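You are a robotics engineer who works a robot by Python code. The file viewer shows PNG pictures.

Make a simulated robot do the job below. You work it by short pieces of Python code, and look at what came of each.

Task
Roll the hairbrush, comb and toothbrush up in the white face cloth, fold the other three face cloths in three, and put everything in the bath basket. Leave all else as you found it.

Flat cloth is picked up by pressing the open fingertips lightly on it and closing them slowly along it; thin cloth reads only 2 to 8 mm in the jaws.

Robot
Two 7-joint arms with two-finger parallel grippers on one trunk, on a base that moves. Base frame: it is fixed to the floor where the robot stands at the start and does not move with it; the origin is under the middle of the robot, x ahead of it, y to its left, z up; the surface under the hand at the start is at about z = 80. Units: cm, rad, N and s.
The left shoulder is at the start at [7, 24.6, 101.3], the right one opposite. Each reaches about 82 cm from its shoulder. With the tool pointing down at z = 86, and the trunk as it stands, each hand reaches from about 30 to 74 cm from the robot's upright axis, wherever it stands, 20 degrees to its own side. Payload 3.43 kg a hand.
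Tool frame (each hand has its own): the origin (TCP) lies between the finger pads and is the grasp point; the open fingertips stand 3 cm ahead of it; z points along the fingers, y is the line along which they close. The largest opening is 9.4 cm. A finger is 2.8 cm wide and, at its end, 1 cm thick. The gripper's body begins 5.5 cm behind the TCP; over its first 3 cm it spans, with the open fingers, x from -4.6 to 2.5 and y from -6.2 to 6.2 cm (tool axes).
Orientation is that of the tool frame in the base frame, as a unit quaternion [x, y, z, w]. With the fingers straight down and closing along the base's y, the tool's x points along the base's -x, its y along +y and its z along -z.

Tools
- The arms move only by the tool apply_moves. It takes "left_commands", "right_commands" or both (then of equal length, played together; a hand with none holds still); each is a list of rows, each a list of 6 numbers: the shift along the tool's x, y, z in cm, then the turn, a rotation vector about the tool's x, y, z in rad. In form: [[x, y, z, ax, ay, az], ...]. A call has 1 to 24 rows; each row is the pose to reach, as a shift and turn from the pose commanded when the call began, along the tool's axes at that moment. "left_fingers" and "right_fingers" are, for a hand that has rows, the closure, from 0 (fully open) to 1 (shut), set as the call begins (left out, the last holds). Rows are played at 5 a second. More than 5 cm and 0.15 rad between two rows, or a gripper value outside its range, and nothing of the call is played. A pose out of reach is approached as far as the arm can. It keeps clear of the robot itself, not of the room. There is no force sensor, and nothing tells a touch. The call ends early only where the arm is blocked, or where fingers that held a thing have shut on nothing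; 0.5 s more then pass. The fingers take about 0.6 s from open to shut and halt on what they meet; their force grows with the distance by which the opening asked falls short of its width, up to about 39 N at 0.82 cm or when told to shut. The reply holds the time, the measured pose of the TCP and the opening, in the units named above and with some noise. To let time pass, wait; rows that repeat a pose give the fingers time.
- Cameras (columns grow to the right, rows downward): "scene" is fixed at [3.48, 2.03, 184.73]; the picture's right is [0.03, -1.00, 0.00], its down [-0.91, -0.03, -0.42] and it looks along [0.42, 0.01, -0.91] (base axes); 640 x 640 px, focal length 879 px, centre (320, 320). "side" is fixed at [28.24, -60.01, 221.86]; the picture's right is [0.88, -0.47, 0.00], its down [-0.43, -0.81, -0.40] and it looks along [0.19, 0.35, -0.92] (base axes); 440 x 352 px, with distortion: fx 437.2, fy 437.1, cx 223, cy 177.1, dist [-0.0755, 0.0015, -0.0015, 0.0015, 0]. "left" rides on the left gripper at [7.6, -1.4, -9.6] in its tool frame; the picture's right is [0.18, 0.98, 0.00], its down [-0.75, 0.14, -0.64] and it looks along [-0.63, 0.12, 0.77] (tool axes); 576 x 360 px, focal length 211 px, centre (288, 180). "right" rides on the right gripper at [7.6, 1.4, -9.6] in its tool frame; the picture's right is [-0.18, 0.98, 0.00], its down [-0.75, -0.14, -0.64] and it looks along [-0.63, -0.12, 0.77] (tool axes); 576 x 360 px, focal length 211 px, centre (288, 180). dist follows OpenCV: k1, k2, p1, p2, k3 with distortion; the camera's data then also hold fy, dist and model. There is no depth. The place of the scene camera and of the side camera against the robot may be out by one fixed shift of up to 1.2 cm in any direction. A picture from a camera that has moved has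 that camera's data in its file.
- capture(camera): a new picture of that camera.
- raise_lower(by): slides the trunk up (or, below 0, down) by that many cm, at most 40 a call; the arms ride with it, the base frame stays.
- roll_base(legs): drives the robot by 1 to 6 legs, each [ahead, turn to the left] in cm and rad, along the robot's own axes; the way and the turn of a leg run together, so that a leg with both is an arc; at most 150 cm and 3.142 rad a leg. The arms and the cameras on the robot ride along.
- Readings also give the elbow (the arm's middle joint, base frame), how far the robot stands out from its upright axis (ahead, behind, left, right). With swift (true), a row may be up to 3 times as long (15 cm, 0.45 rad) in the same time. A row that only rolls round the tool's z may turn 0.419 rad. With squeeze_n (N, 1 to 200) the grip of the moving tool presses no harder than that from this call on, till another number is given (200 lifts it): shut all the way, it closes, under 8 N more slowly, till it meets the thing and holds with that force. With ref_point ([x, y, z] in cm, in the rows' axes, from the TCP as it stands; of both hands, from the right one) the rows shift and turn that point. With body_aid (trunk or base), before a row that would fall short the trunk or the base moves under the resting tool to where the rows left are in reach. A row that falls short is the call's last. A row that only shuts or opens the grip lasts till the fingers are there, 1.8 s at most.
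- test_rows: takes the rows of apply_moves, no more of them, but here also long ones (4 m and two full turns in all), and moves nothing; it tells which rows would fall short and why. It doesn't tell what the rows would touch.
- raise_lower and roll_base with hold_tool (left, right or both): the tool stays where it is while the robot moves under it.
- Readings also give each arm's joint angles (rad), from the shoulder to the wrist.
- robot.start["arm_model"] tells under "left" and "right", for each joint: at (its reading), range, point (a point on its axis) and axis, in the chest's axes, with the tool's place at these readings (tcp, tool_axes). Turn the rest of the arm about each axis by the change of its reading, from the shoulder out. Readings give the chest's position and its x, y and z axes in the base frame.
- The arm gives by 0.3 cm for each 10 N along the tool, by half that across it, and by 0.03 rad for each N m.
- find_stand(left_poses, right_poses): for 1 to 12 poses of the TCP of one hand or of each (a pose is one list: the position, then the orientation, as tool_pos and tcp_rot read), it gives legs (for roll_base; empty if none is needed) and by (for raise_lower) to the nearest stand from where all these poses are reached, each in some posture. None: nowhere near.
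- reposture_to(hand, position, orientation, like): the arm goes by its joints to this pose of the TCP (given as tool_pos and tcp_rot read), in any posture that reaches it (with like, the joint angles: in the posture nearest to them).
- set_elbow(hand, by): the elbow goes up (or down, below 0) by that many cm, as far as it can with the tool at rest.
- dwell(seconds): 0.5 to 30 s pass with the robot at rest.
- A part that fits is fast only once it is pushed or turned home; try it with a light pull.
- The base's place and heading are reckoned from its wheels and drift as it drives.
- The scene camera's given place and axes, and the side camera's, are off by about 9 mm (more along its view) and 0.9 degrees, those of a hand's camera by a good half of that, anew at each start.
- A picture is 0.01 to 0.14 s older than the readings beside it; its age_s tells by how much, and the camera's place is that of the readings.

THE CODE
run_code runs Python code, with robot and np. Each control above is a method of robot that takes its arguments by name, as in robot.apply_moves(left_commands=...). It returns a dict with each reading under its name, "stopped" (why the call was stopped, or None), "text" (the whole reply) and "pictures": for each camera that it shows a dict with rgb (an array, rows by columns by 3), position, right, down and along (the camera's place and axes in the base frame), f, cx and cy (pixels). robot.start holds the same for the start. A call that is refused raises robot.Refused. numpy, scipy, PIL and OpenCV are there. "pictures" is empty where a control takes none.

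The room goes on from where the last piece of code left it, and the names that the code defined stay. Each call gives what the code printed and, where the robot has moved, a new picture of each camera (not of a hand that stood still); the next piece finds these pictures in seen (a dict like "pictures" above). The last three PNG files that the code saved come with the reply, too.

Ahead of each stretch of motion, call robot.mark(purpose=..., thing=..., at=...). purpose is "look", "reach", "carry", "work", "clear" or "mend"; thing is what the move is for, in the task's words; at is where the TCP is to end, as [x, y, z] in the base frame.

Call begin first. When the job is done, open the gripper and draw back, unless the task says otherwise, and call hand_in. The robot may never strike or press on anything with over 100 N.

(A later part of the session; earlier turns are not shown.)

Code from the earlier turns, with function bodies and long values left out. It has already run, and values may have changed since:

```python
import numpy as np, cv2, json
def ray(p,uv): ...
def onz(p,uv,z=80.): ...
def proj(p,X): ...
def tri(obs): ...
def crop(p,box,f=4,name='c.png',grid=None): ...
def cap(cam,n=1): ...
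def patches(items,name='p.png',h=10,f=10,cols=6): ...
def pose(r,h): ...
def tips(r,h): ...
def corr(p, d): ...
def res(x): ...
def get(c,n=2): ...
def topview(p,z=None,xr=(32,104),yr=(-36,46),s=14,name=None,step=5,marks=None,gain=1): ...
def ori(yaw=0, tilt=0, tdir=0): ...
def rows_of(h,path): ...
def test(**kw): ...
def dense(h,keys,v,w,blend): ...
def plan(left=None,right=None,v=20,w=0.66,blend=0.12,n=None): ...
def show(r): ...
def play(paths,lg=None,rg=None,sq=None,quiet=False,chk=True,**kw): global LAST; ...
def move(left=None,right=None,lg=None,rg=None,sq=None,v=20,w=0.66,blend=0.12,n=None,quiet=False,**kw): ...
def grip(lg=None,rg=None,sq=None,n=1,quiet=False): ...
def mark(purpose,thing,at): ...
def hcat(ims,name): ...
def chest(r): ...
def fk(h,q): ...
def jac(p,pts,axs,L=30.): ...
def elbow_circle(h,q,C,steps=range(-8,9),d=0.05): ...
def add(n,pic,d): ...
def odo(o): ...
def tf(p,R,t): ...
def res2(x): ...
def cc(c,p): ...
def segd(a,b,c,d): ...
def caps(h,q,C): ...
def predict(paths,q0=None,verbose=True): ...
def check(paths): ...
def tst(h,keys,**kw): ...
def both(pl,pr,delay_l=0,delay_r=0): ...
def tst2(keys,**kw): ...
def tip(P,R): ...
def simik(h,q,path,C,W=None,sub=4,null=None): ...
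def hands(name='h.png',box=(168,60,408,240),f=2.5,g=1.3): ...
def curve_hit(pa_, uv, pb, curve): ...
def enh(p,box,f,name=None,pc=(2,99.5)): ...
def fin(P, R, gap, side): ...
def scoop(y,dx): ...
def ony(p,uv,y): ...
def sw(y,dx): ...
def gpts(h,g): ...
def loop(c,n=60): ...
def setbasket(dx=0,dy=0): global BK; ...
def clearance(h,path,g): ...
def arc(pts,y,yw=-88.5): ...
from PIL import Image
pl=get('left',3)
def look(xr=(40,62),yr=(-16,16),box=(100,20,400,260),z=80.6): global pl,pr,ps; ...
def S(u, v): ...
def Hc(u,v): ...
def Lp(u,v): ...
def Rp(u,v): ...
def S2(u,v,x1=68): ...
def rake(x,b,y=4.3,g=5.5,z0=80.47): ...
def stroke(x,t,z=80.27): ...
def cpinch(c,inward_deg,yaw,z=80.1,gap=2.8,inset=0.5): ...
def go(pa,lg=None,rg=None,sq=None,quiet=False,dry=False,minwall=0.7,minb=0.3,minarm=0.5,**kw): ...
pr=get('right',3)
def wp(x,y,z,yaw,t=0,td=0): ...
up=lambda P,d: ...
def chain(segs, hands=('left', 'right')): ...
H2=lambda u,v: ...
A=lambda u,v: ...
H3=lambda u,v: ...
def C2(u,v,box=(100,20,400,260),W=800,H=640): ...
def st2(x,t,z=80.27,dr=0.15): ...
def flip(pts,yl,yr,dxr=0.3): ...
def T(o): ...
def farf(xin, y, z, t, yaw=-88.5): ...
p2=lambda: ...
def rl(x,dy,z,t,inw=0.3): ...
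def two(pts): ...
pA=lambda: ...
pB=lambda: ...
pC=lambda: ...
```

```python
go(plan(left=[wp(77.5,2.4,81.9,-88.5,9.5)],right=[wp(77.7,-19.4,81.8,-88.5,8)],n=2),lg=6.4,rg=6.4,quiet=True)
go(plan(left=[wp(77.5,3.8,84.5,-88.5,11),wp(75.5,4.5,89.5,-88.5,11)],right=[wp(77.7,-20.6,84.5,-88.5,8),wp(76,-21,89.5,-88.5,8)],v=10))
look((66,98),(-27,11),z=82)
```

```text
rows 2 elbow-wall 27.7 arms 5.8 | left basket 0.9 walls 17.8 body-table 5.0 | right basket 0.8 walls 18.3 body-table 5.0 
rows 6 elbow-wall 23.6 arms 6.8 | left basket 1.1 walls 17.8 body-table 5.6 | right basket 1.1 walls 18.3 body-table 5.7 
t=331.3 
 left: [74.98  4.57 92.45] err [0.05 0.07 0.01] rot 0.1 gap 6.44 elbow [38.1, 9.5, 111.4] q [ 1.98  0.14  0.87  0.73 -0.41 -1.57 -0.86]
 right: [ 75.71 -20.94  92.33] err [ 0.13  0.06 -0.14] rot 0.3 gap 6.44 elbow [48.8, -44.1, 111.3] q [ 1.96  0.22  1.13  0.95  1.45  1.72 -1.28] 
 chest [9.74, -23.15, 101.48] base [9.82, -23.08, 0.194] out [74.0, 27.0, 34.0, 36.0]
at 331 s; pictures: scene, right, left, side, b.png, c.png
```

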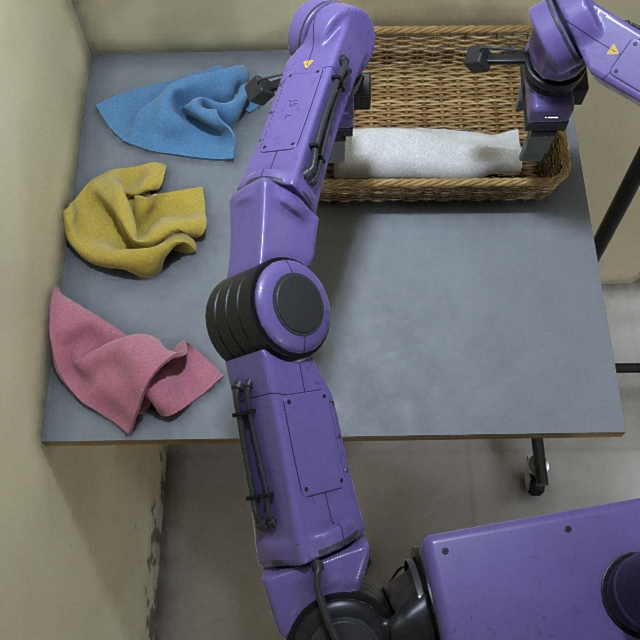

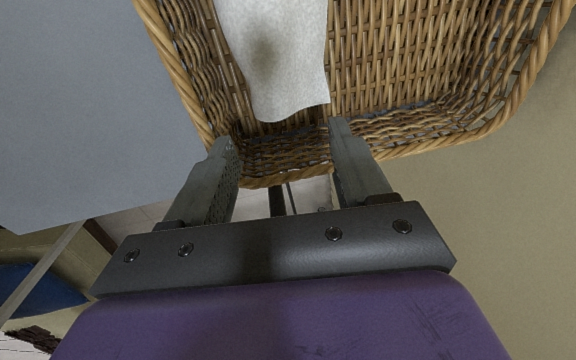

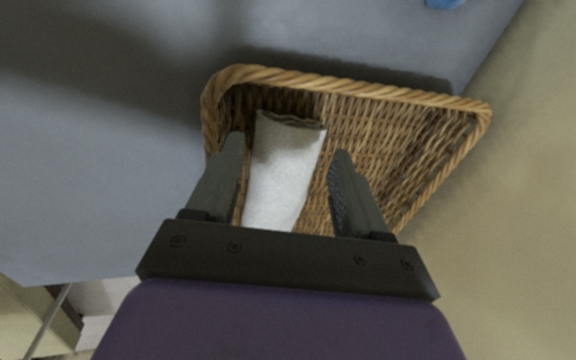

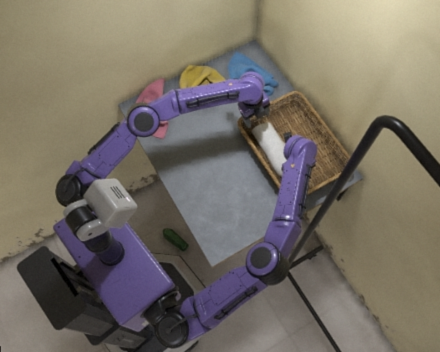

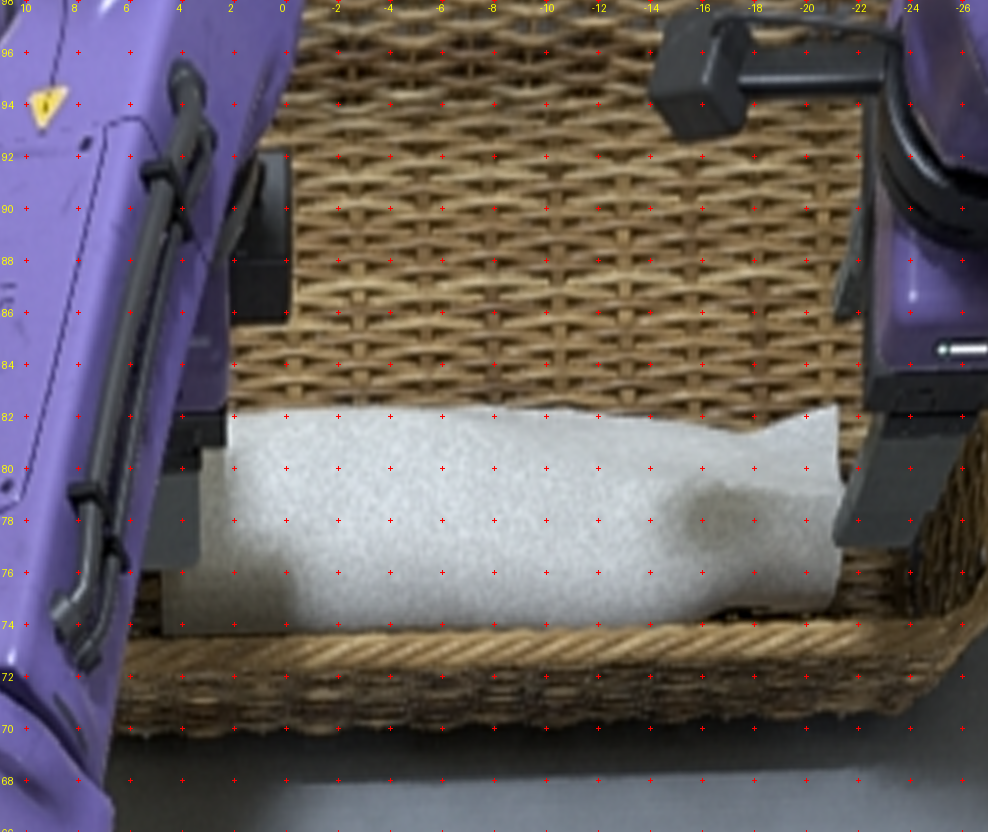

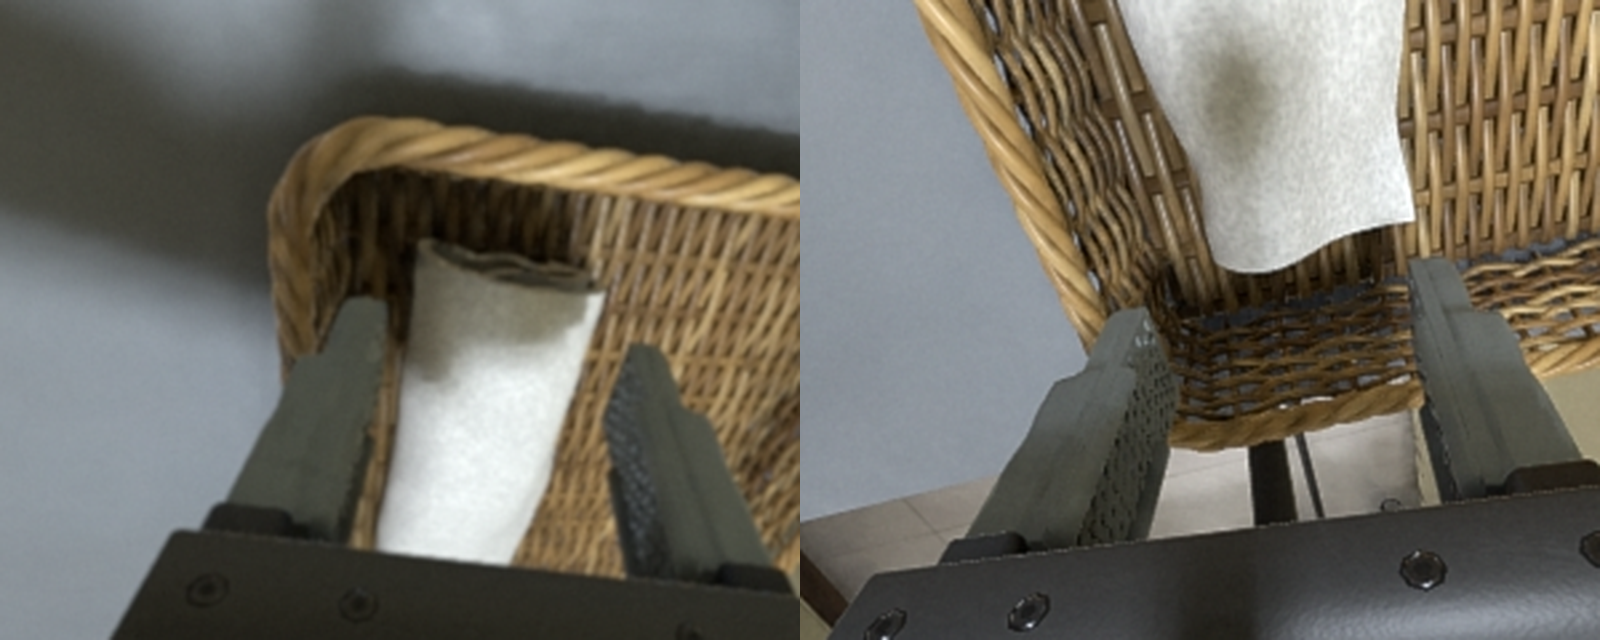

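```python
ps=get('scene',4);pd=get('side',4)
topview(ps,z=80.4,xr=(33,60),yr=(14,44),s=34,step=2,gain=1.15).save('a.png')
topview(ps,z=80.4,xr=(55,98),yr=(12,46),s=26,step=2,gain=1.15).save('b.png')
Image.fromarray(np.clip(pl['rgb']*1.5,0,255).astype(np.uint8)).crop((235,90,355,170)).resize((1080,720),Image.LANCZOS).save('c.png')
```

```text
at 331 s; pictures: a.png, b.png, c.png
```

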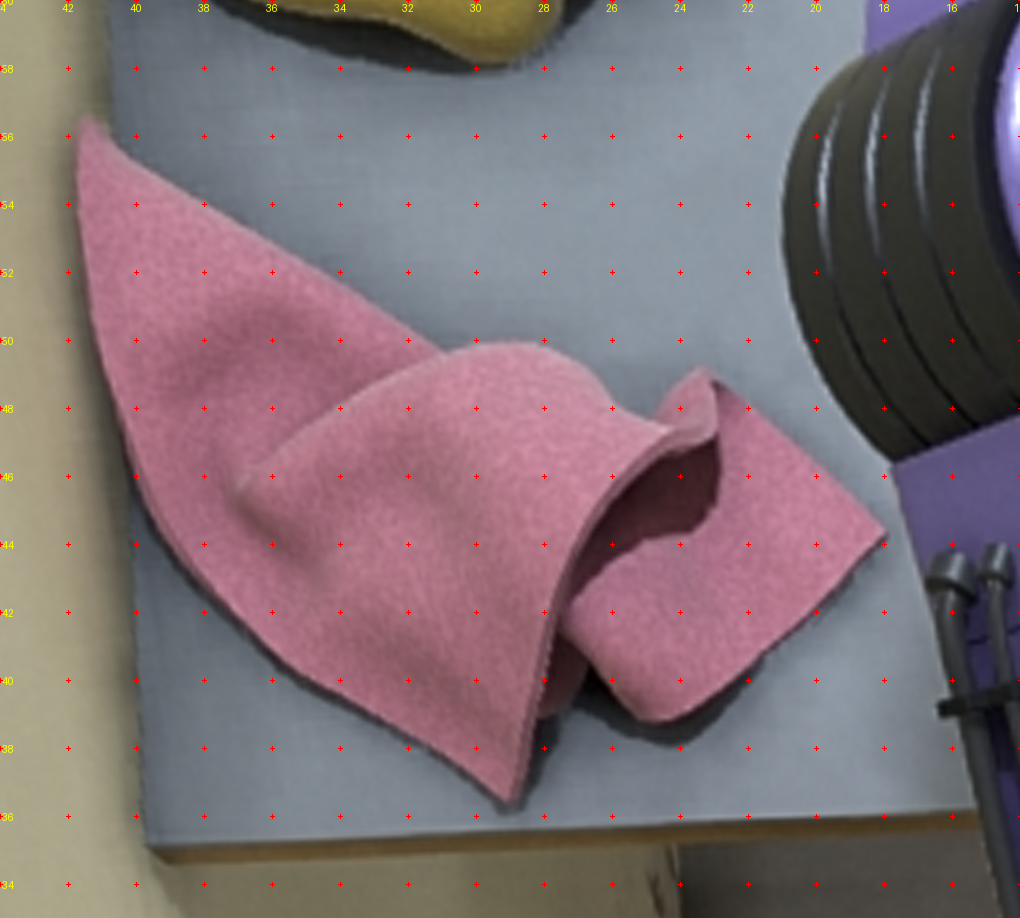

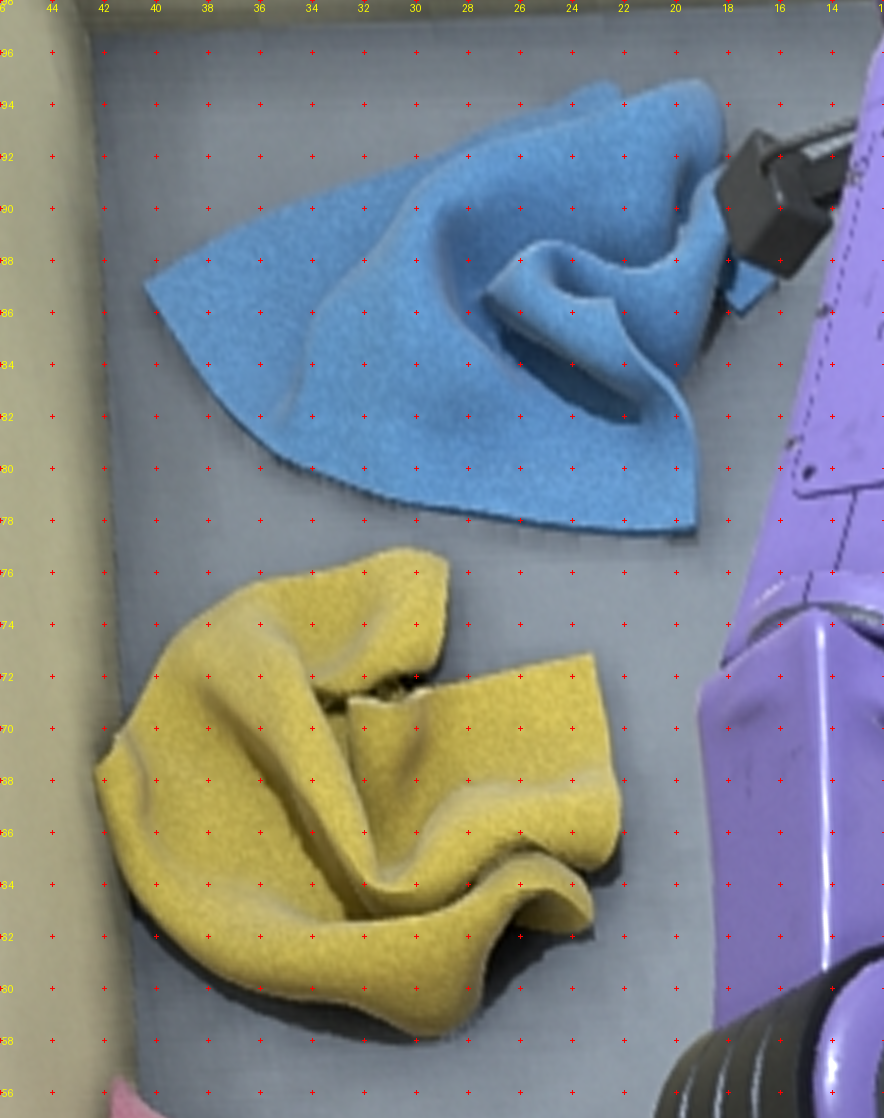

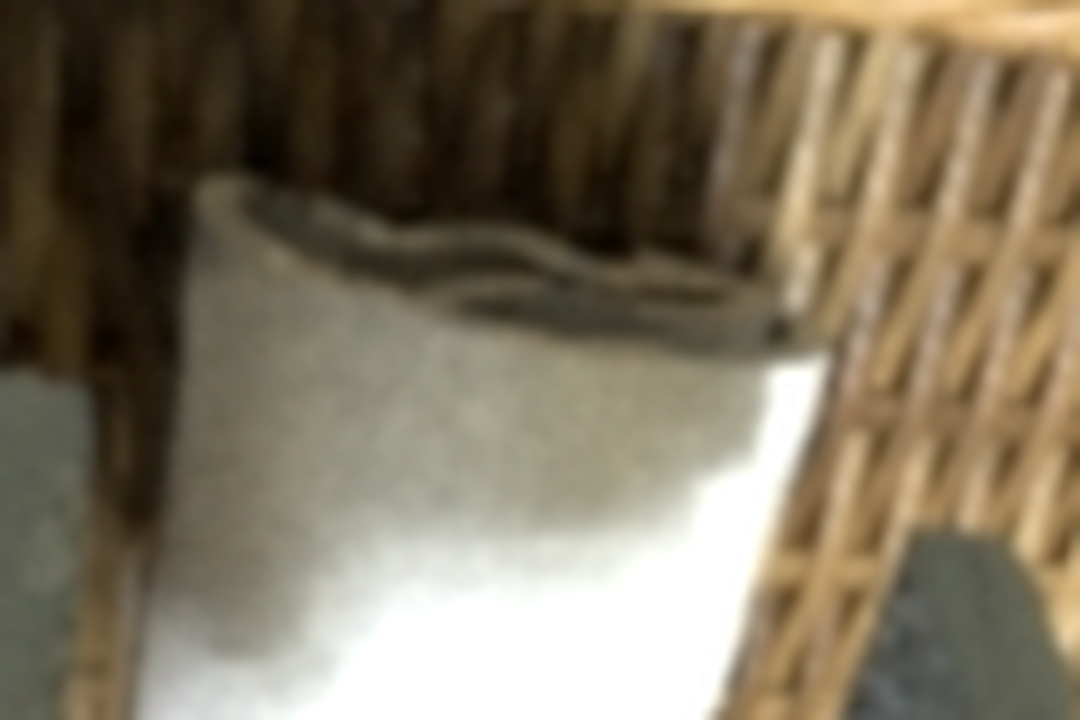

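```python
def cp2(c,inward,yaw,z,gap,inset,t=0,td=0):
    d=np.array([np.cos(np.radians(inward)),np.sin(np.radians(inward))]);q=np.array(c[:2])+d*(inset+gap/2)
    return tip([q[0],q[1],z],ori(yaw,t,td))
PY=cp2([72.9,23.2],146,-124,80.12,3.7,1.0,5,56)
RW=wp(57,-20,92,-88.5,45,90)
pa=plan(left=[wp(73,14,89.5,-105,9,20),tip(PY[0]-3*np.array([0,0,1.])+[0,0,3.5],ori(-124,7,45))],right=[wp(68,-21,92,-88.5,15,80),RW],v=18)
w=go(chain([pa,lambda:plan(left=[PY])]),lg=3.7,rg=3.5,dry=True)
mark('reach','yellow face cloth',PY[0].round(1).tolist())
go(pa,lg=3.7,rg=3.5)
look((56,82),(14,44))
```

```text
rows 12 elbow-wall 7.6 arms 11.0 | left basket 2.3 walls 7.5 body-table 4.0 | right basket 2.7 walls 20.9 body-table 13.1 
rows 9 elbow-wall 8.0 arms 11.0 | left basket 2.3 walls 7.9 body-table 7.4 | right basket 2.7 walls 20.9 body-table 13.1 
t=333.5 
 left: [70.11 24.36 86.63] err [-0.02  0.04  0.04] rot 0.2 gap 3.74 elbow [35.3, 18.2, 107.9] q [ 1.88  0.46  0.9   0.73 -0.59 -1.63 -1.73]
 right: [ 57.05 -22.03  94.08] err [ 0.05  0.09 -0.04] rot 0.4 gap 3.63 elbow [42.5, -65.7, 105.1] q [ 1.8   1.04  1.5   2.06  1.76  1.06 -0.76] 
 chest [9.73, -23.15, 101.44] base [9.82, -23.08, 0.194] out [74.0, 27.0, 43.0, 55.0]
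at 334 s; pictures: scene, right, left, side, b.png, c.png
```

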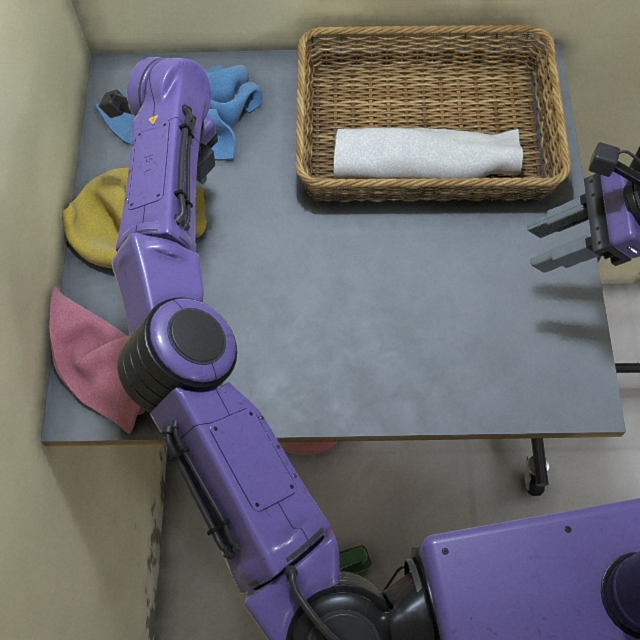

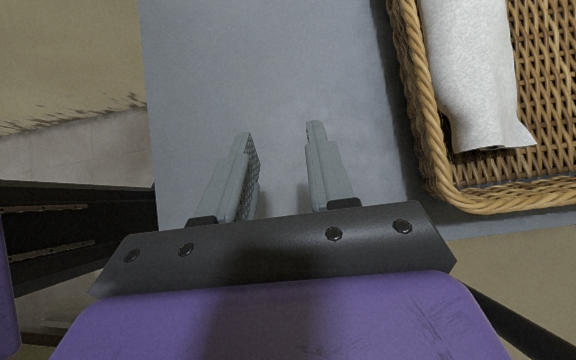

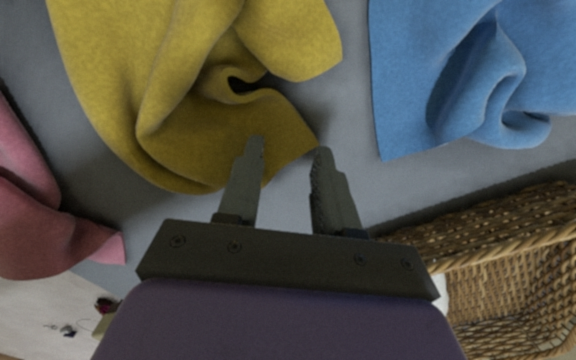

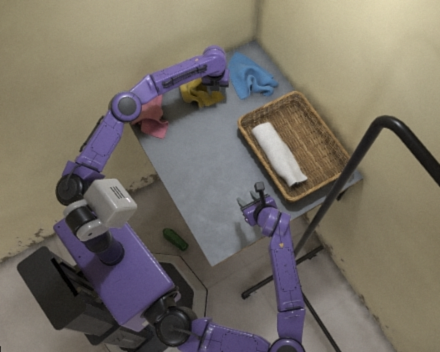

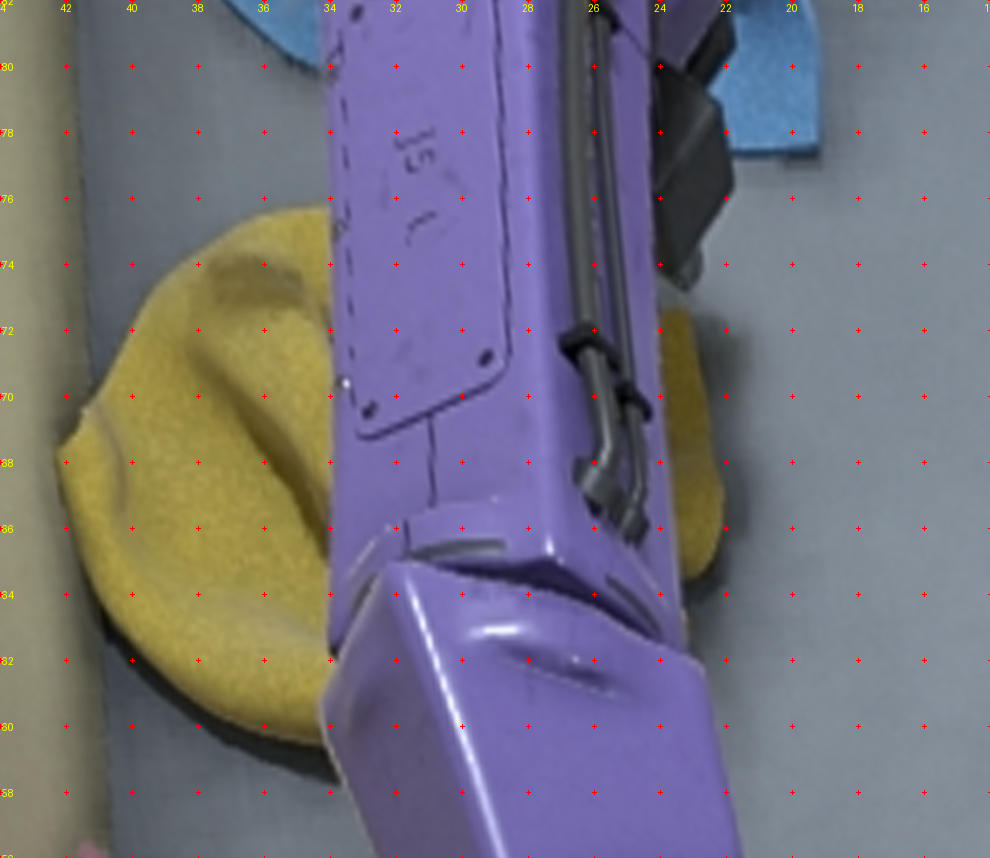

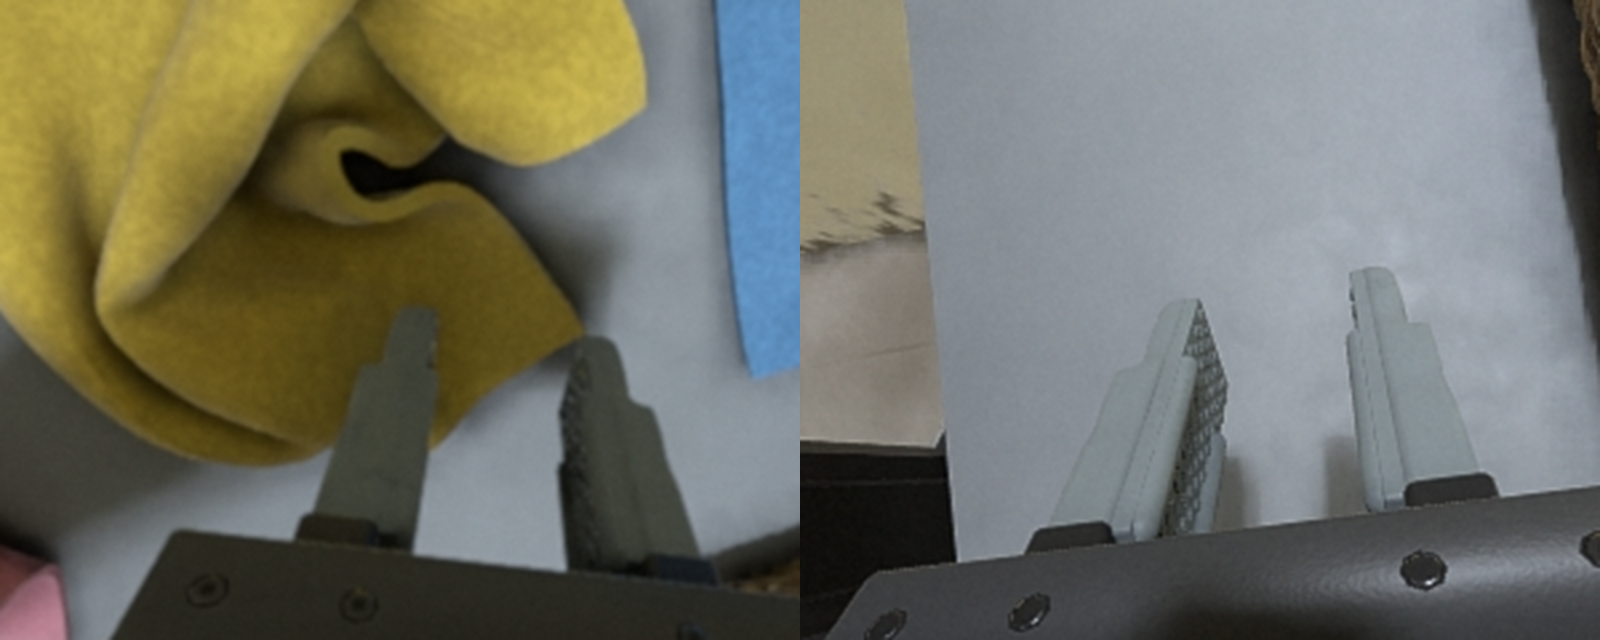

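```python
print(onz(pl,C2(586,332),80.33).round(2), T([(ps,S2(712,313,82) if False else proj(ps,[72.9,23.2,80.4])[:2] if False else proj(ps,np.array([72.9,23.2,80.4]))),(pl,C2(586,332))]))
Image.fromarray(np.clip(pr['rgb']*1.3,0,255).astype(np.uint8)).crop((420,80,560,190)).resize((1120,880),Image.LANCZOS).save('a.png')
topview(ps,z=82,xr=(66,98),yr=(-28,12),s=26,step=2).save('b.png')
```

```text
Traceback (most recent call last):
  File "code161", line 1, in <module>
    print(onz(pl,C2(586,332),80.33).round(2), T([(ps,S2(712,313,82) if False else proj(ps,[72.9,23.2,80.4])[:2] if False else proj(ps,np.array([72.9,23.2,80.4]))),(pl,C2(586,332))]))
                                              ~^^^^^^^^^^^^^^^^^^^^^^^^^^^^^^^^^^^^^^^^^^^^^^^^^^^^^^^^^^^^^^^^^^^^^^^^^^^^^^^^^^^^^^^^^^^^^^^^^^^^^^^^^^^^^^^^^^^^^^^^^^^^^^^^^^^^^^
  File "code149", line 2, in T
    r=tri(o);return r if not isinstance(r,tuple) else (np.round(r[0],2),np.round(r[1],2))
  File "code2", line 28, in tri
    o,d=ray(p,uv);M=np.eye(3)-np.outer(d,d);A+=M;b+=M@o;R.append((o,M))
        ~~~^^^^^^
  File "code2", line 7, in ray
    u,v=uv
    ^^^
ValueError: not enough values to unpack (expected 2, got 1)
at 334 s; pictures: none, as the robot has not moved
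```

```python
print(onz(pl,C2(586,332),80.33).round(2),onz(pl,C2(586,332),80.8).round(2), T([(ps,np.ravel(proj(ps,np.array([72.9,23.2,80.4])))[:2]),(pl,C2(586,332))]))
Image.fromarray(np.clip(pr['rgb']*1.3,0,255).astype(np.uint8)).crop((420,80,560,190)).resize((1120,880),Image.LANCZOS).save('a.png')
topview(ps,z=82,xr=(66,98),yr=(-28,12),s=26,step=2).save('b.png')
```

```text
[72.94 23.17 80.33] [72.94 23.4  80.8 ] (array([72.94, 23.2 , 80.38]), array([0.01, 0.01]))
at 334 s; pictures: a.png, b.png
```

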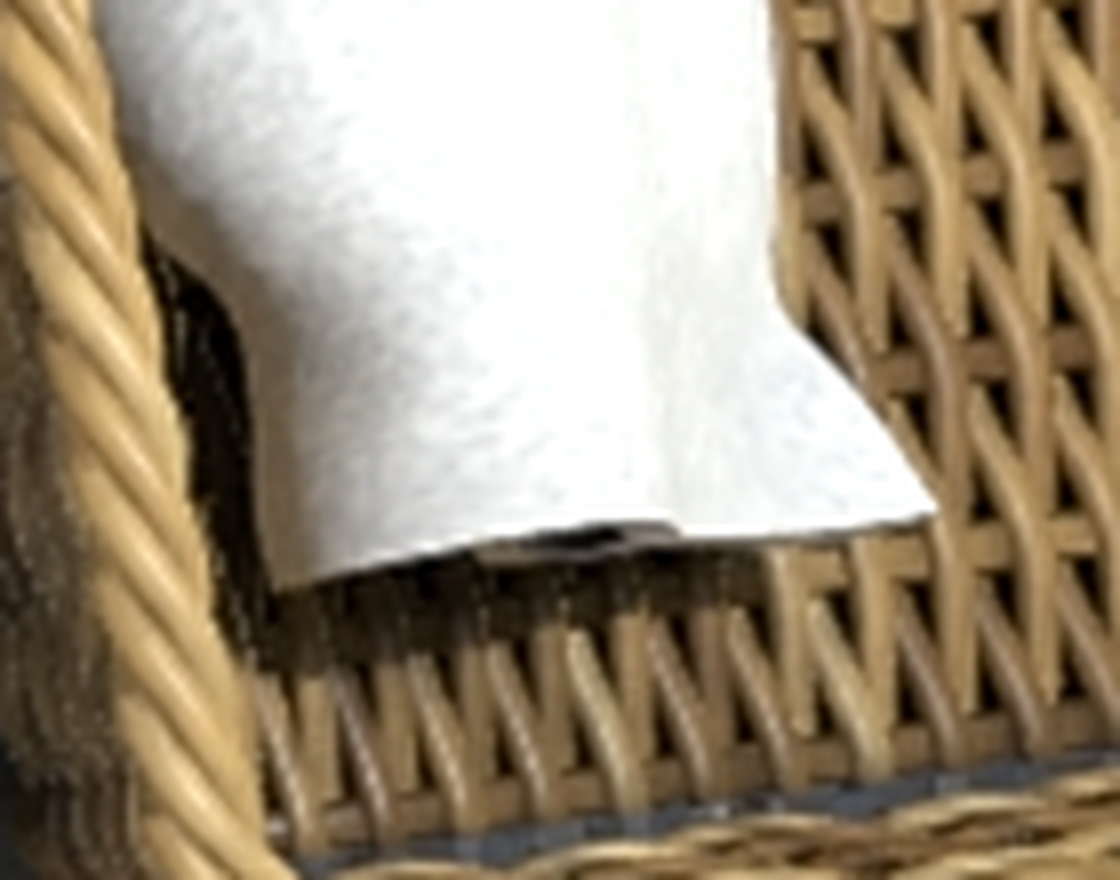

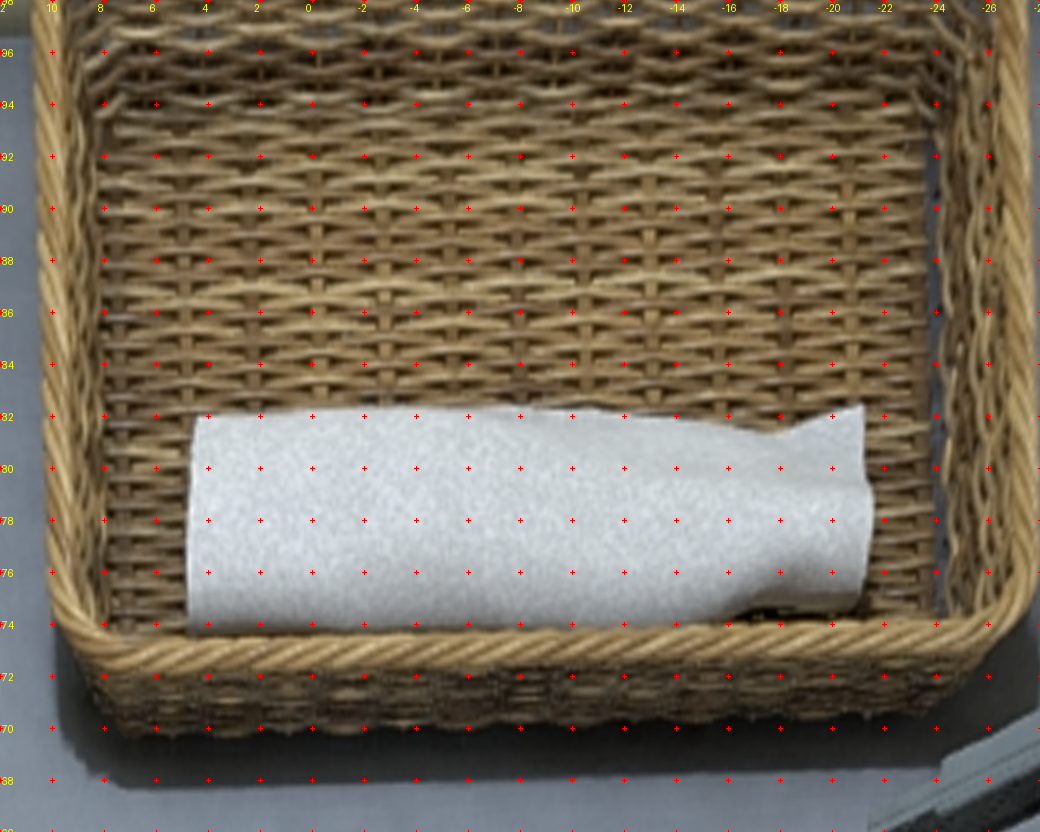

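```python
go(plan(left=[PY],v=8),quiet=True)
grip(lg=0,sq=7)
pl=get('left',2);Image.fromarray(np.clip(pl['rgb']*1.3,0,255).astype(np.uint8)).crop((150,20,420,240)).resize((810,660),Image.LANCZOS).save('a.png')
```

```text
rows 4 elbow-wall 7.6 arms 34.7 | left basket 7.7 walls 7.5 body-table 4.0 
t=337.8 
 left: [70.4  24.52 83.4 ] err [ 0.01 -0.06  0.29] rot 0.2 gap 0.55 elbow [36.8, 16.6, 105.3] q [ 1.77  0.39  0.9   0.58 -0.55 -1.65 -1.78]
 right: [ 56.98 -22.08  94.1 ] err [-0.02  0.04 -0.02] rot 0.4 gap 3.63 elbow [42.6, -65.6, 105.1] q [ 1.79  1.04  1.5   2.05  1.76  1.06 -0.76] 
 chest [9.64, -23.21, 101.44] base [9.82, -23.08, 0.194] out [75.0, 27.0, 43.0, 55.0]
at 338 s; pictures: scene, left, side, a.png
```

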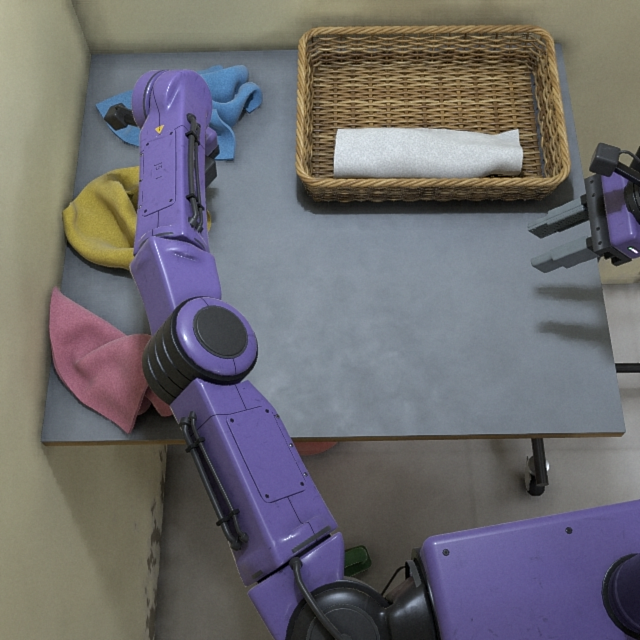

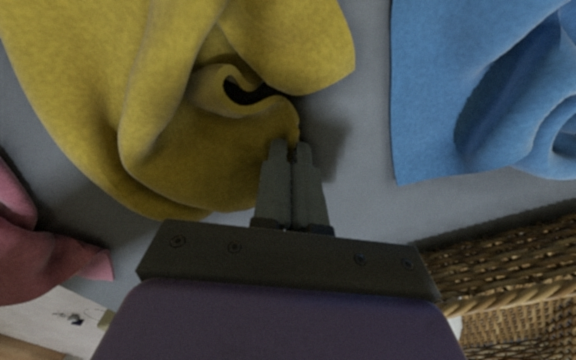

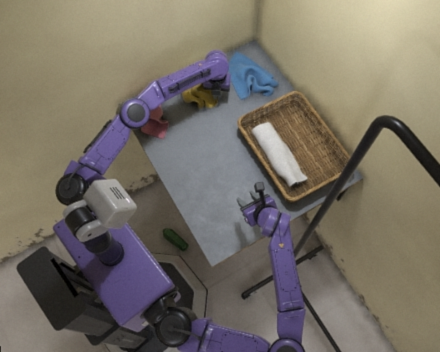

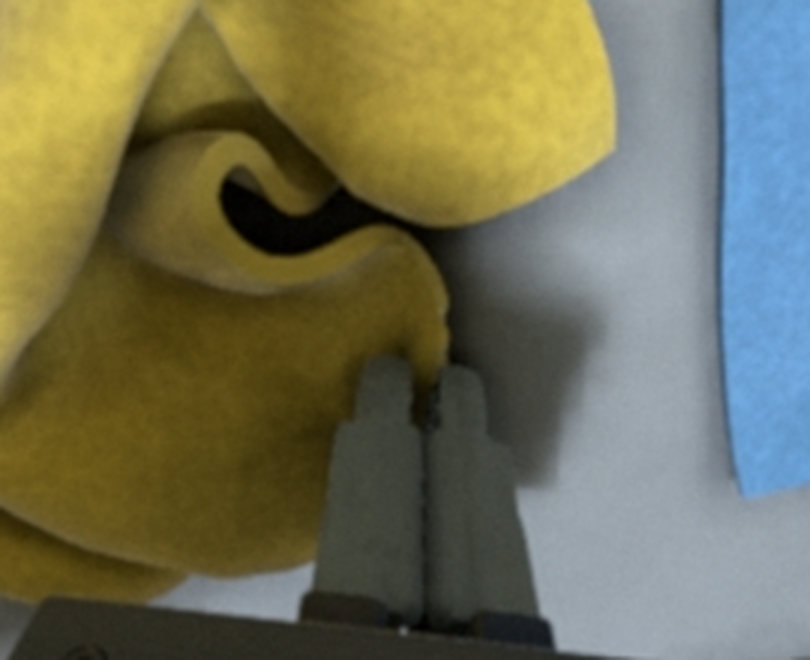

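```python
mark('carry','yellow face cloth',[55,5,118])
pa=plan(left=[wp(69.5,23.5,85,-122,7,30),wp(66,21,96,-112,10,10),wp(60.5,13.5,107,-100,10,0),wp(55,5,115.5,-90,8,0)],v=20)
go(pa,lg=0,sq=22)
def views(cs=(200,100,480,420),cd=(130,60,300,230)):
    global ps,pd,pl,pr
    ps=get('scene',3);pd=get('side',3);pl=get('left',2);pr=get('right',2)
    f=lambda q,b,k,g=1.15:Image.fromarray(np.clip(q['rgb']*g,0,255).astype(np.uint8)).crop(b).resize(((b[2]-b[0])*k,(b[3]-b[1])*k),Image.LANCZOS)
    f(ps,cs,3).save('a.png');f(pd,cd,5).save('b.png')
views()
```

```text
rows 13 elbow-wall 7.9 arms 26.3 | left basket 7.9 walls 7.7 body-table 5.2 
t=340.9 
 left: [ 54.54   4.97 118.52] err [-0.04 -0.03  0.05] rot 0.3 gap 0.48 elbow [21.5, 14.1, 126.2] q [ 2.77  0.41  0.79  1.27  0.1  -2.1  -0.52]
 right: [ 57.05 -22.03  94.07] err [ 0.05  0.09 -0.05] rot 0.4 gap 3.63 elbow [42.6, -65.6, 105.1] q [ 1.79  1.04  1.5   2.05  1.76  1.06 -0.77] 
 chest [9.72, -23.15, 101.46] base [9.82, -23.08, 0.194] out [54.0, 27.0, 42.0, 55.0]
at 345 s; pictures: scene, left, side, a.png, b.png
```

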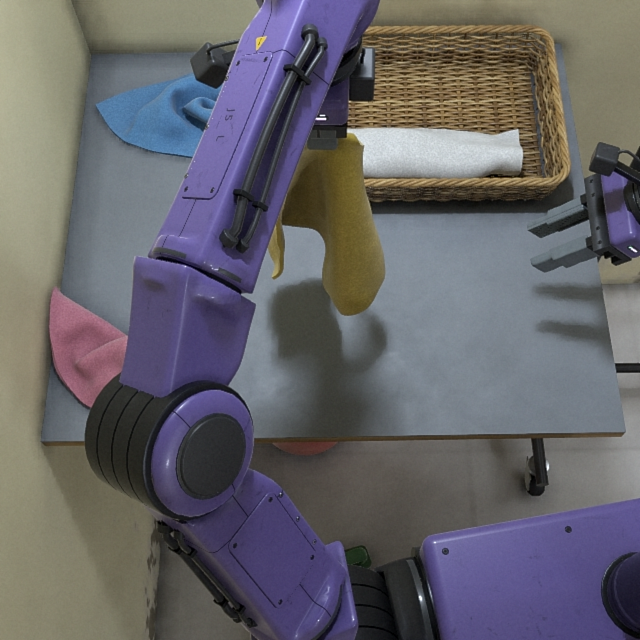

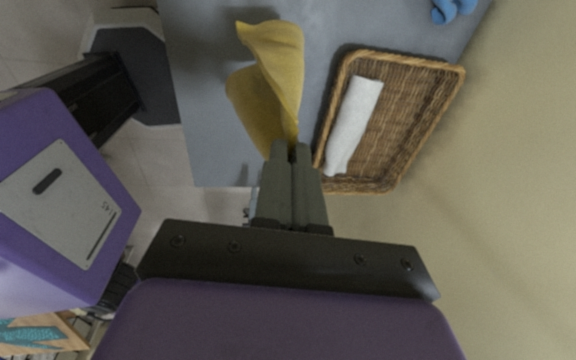

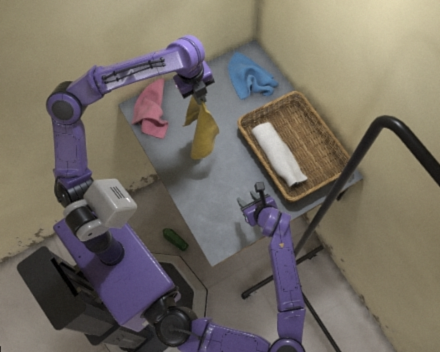

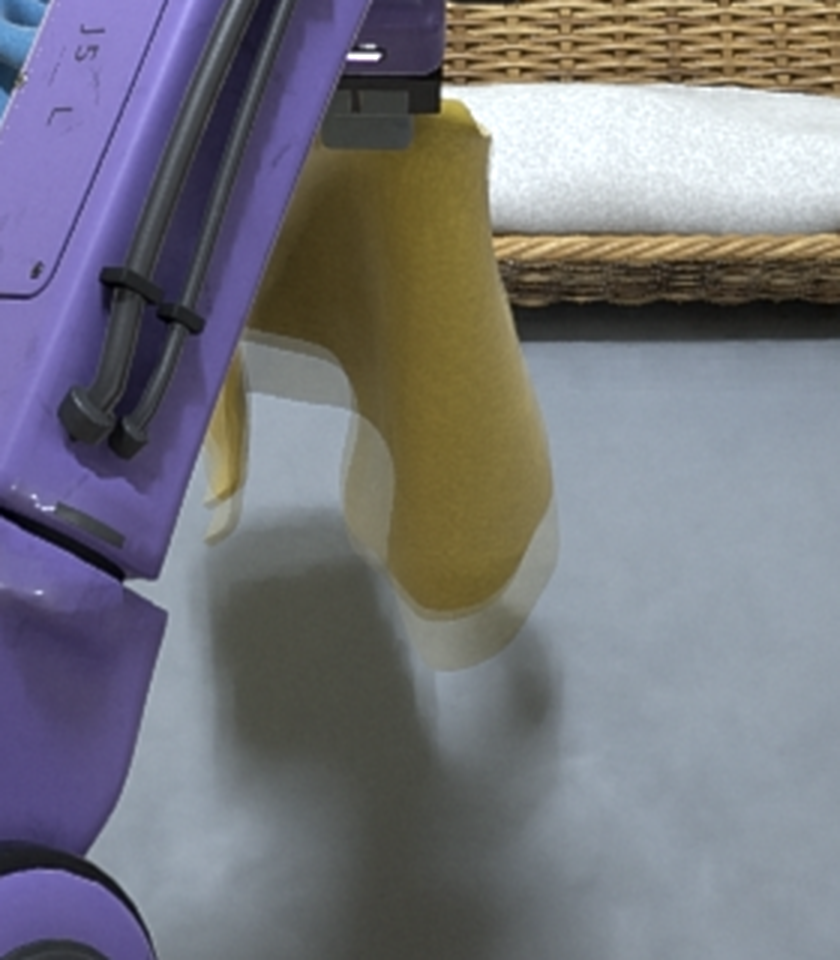

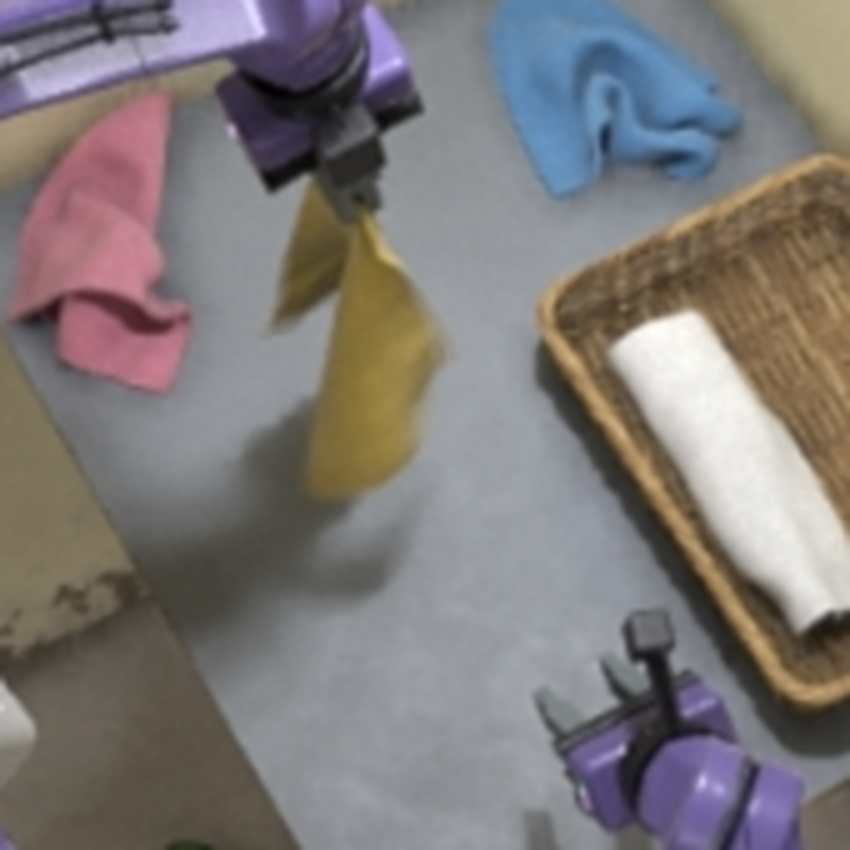

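```python
print(seen.keys(),[ (k,seen[k].get('age_s')) for k in seen])
def big(q,b,k,g=1.2): return Image.fromarray(np.clip(q['rgb']*g,0,255).astype(np.uint8)).crop(b).resize((int((b[2]-b[0])*k),int((b[3]-b[1])*k)),Image.LANCZOS)
hcat([big(seen['scene'],(250,110,410,330),4),big(seen['side'],(170,80,240,170),9.78)],'a.png')
big(seen['left'],(200,0,340,170),5,1.4).save('b.png')
```

```text
dict_keys(['scene', 'right', 'left', 'side']) [('scene', 0.015), ('right', 0.025), ('left', 0.03), ('side', 0.037)]
at 345 s; pictures: a.png, b.png
```

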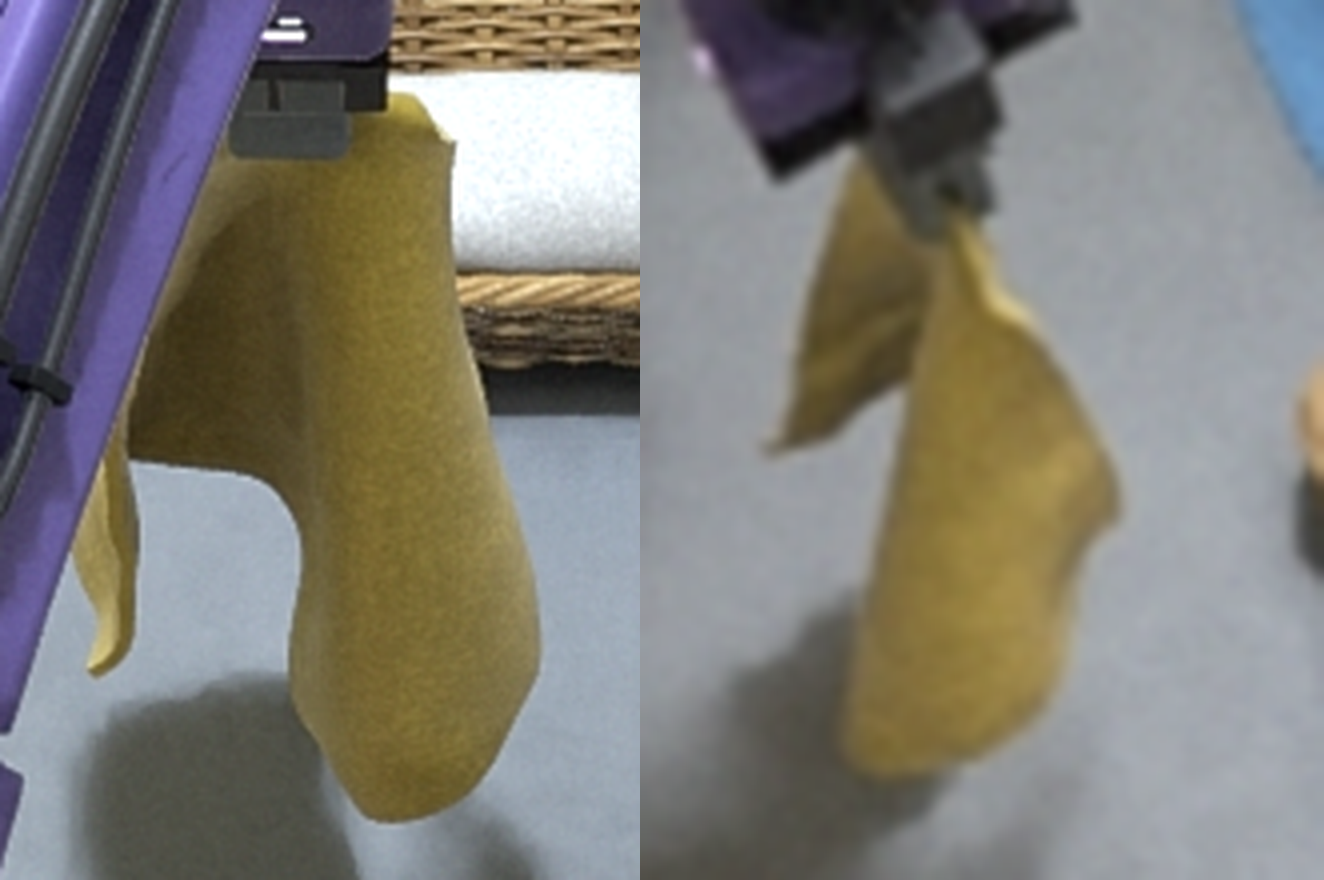

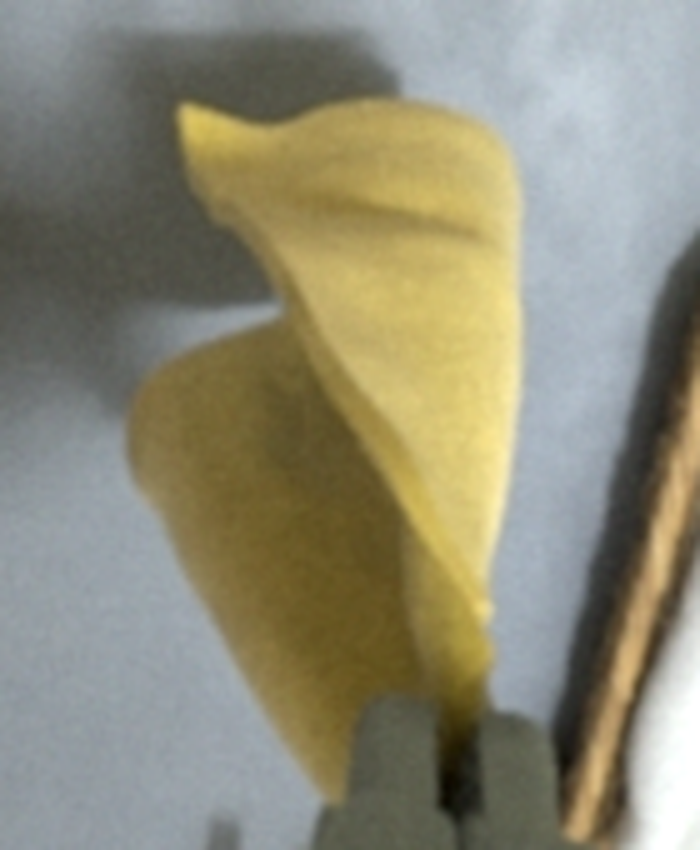

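```python
S_,D_,L_,R_=[cc(k,seen[k]) for k in ('scene','side','left','right')]
print('D',T([(S_,(273.75,278)),(D_,(182.8,126)),(L_,(237,21))]))
print('C',T([(S_,(345,315)),(D_,(192.5,159.2))]))
A_=np.array([55,5,115.5])
o,d=ray(D_,(218.9,133.2))
for z in (88,90,92,94,96,98):
    q=onz(D_,(218.9,133.2),z);print(z,q.round(1),np.linalg.norm(q-A_).round(1),np.ravel(proj(S_,q)).round(0),np.ravel(proj(L_,q)).round(0))
big(seen['right'],(0,0,576,360),1.5).save('a.png')
```

```text
D (array([50.4 , 10.94, 95.43]), array([0.11, 0.09, 0.09]))
C (array([49.4 ,  2.45, 87.52]), array([0.47, 0.47]))
88 [61.5  6.6 88. ] 28.3 [316. 230.] [304.  62.]
90 [61.   5.6 90. ] 26.2 [324. 225.] [302.  71.]
92 [60.5  4.6 92. ] 24.1 [331. 220.] [300.  80.]
94 [60.   3.6 94. ] 22.1 [339. 215.] [298.  90.]
96 [59.5  2.6 96. ] 20.1 [348. 210.] [296. 100.]
98 [59.   1.6 98. ] 18.3 [356. 204.] [294. 112.]
at 345 s; pictures: a.png
```

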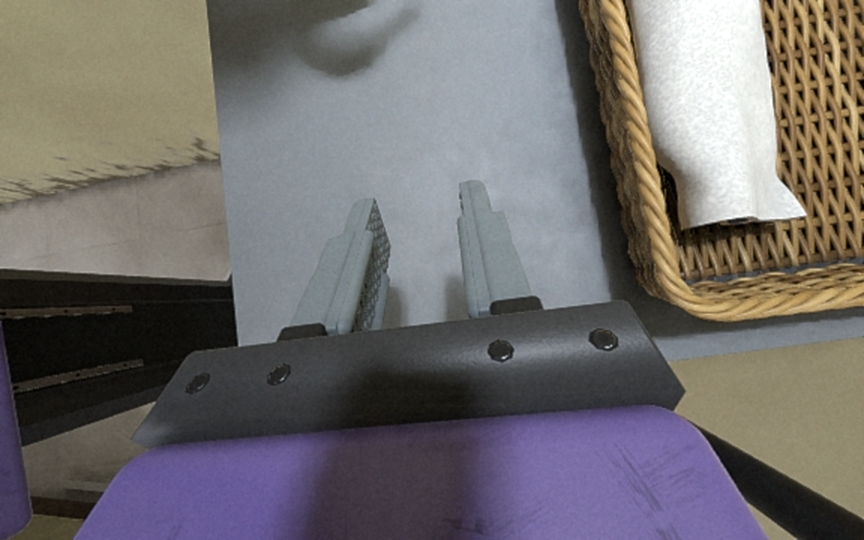

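```python
ims=[];ts=[]
for i in range(4):
    a=get('scene',1);b=get('side',1)
    ims.append(hcat([big(a,(250,130,410,340),2.2),big(b,(170,80,240,175),4.86)],'t.png') or Image.open('t.png').copy())
W,H=ims[0].size;im=Image.new('RGB',(2*W,2*H))
for i,q in enumerate(ims): im.paste(q,((i%2)*W,(i//2)*H))
im.save('a.png')
import os;os.remove('t.png')
```

```text
at 351 s; pictures: a.png
```

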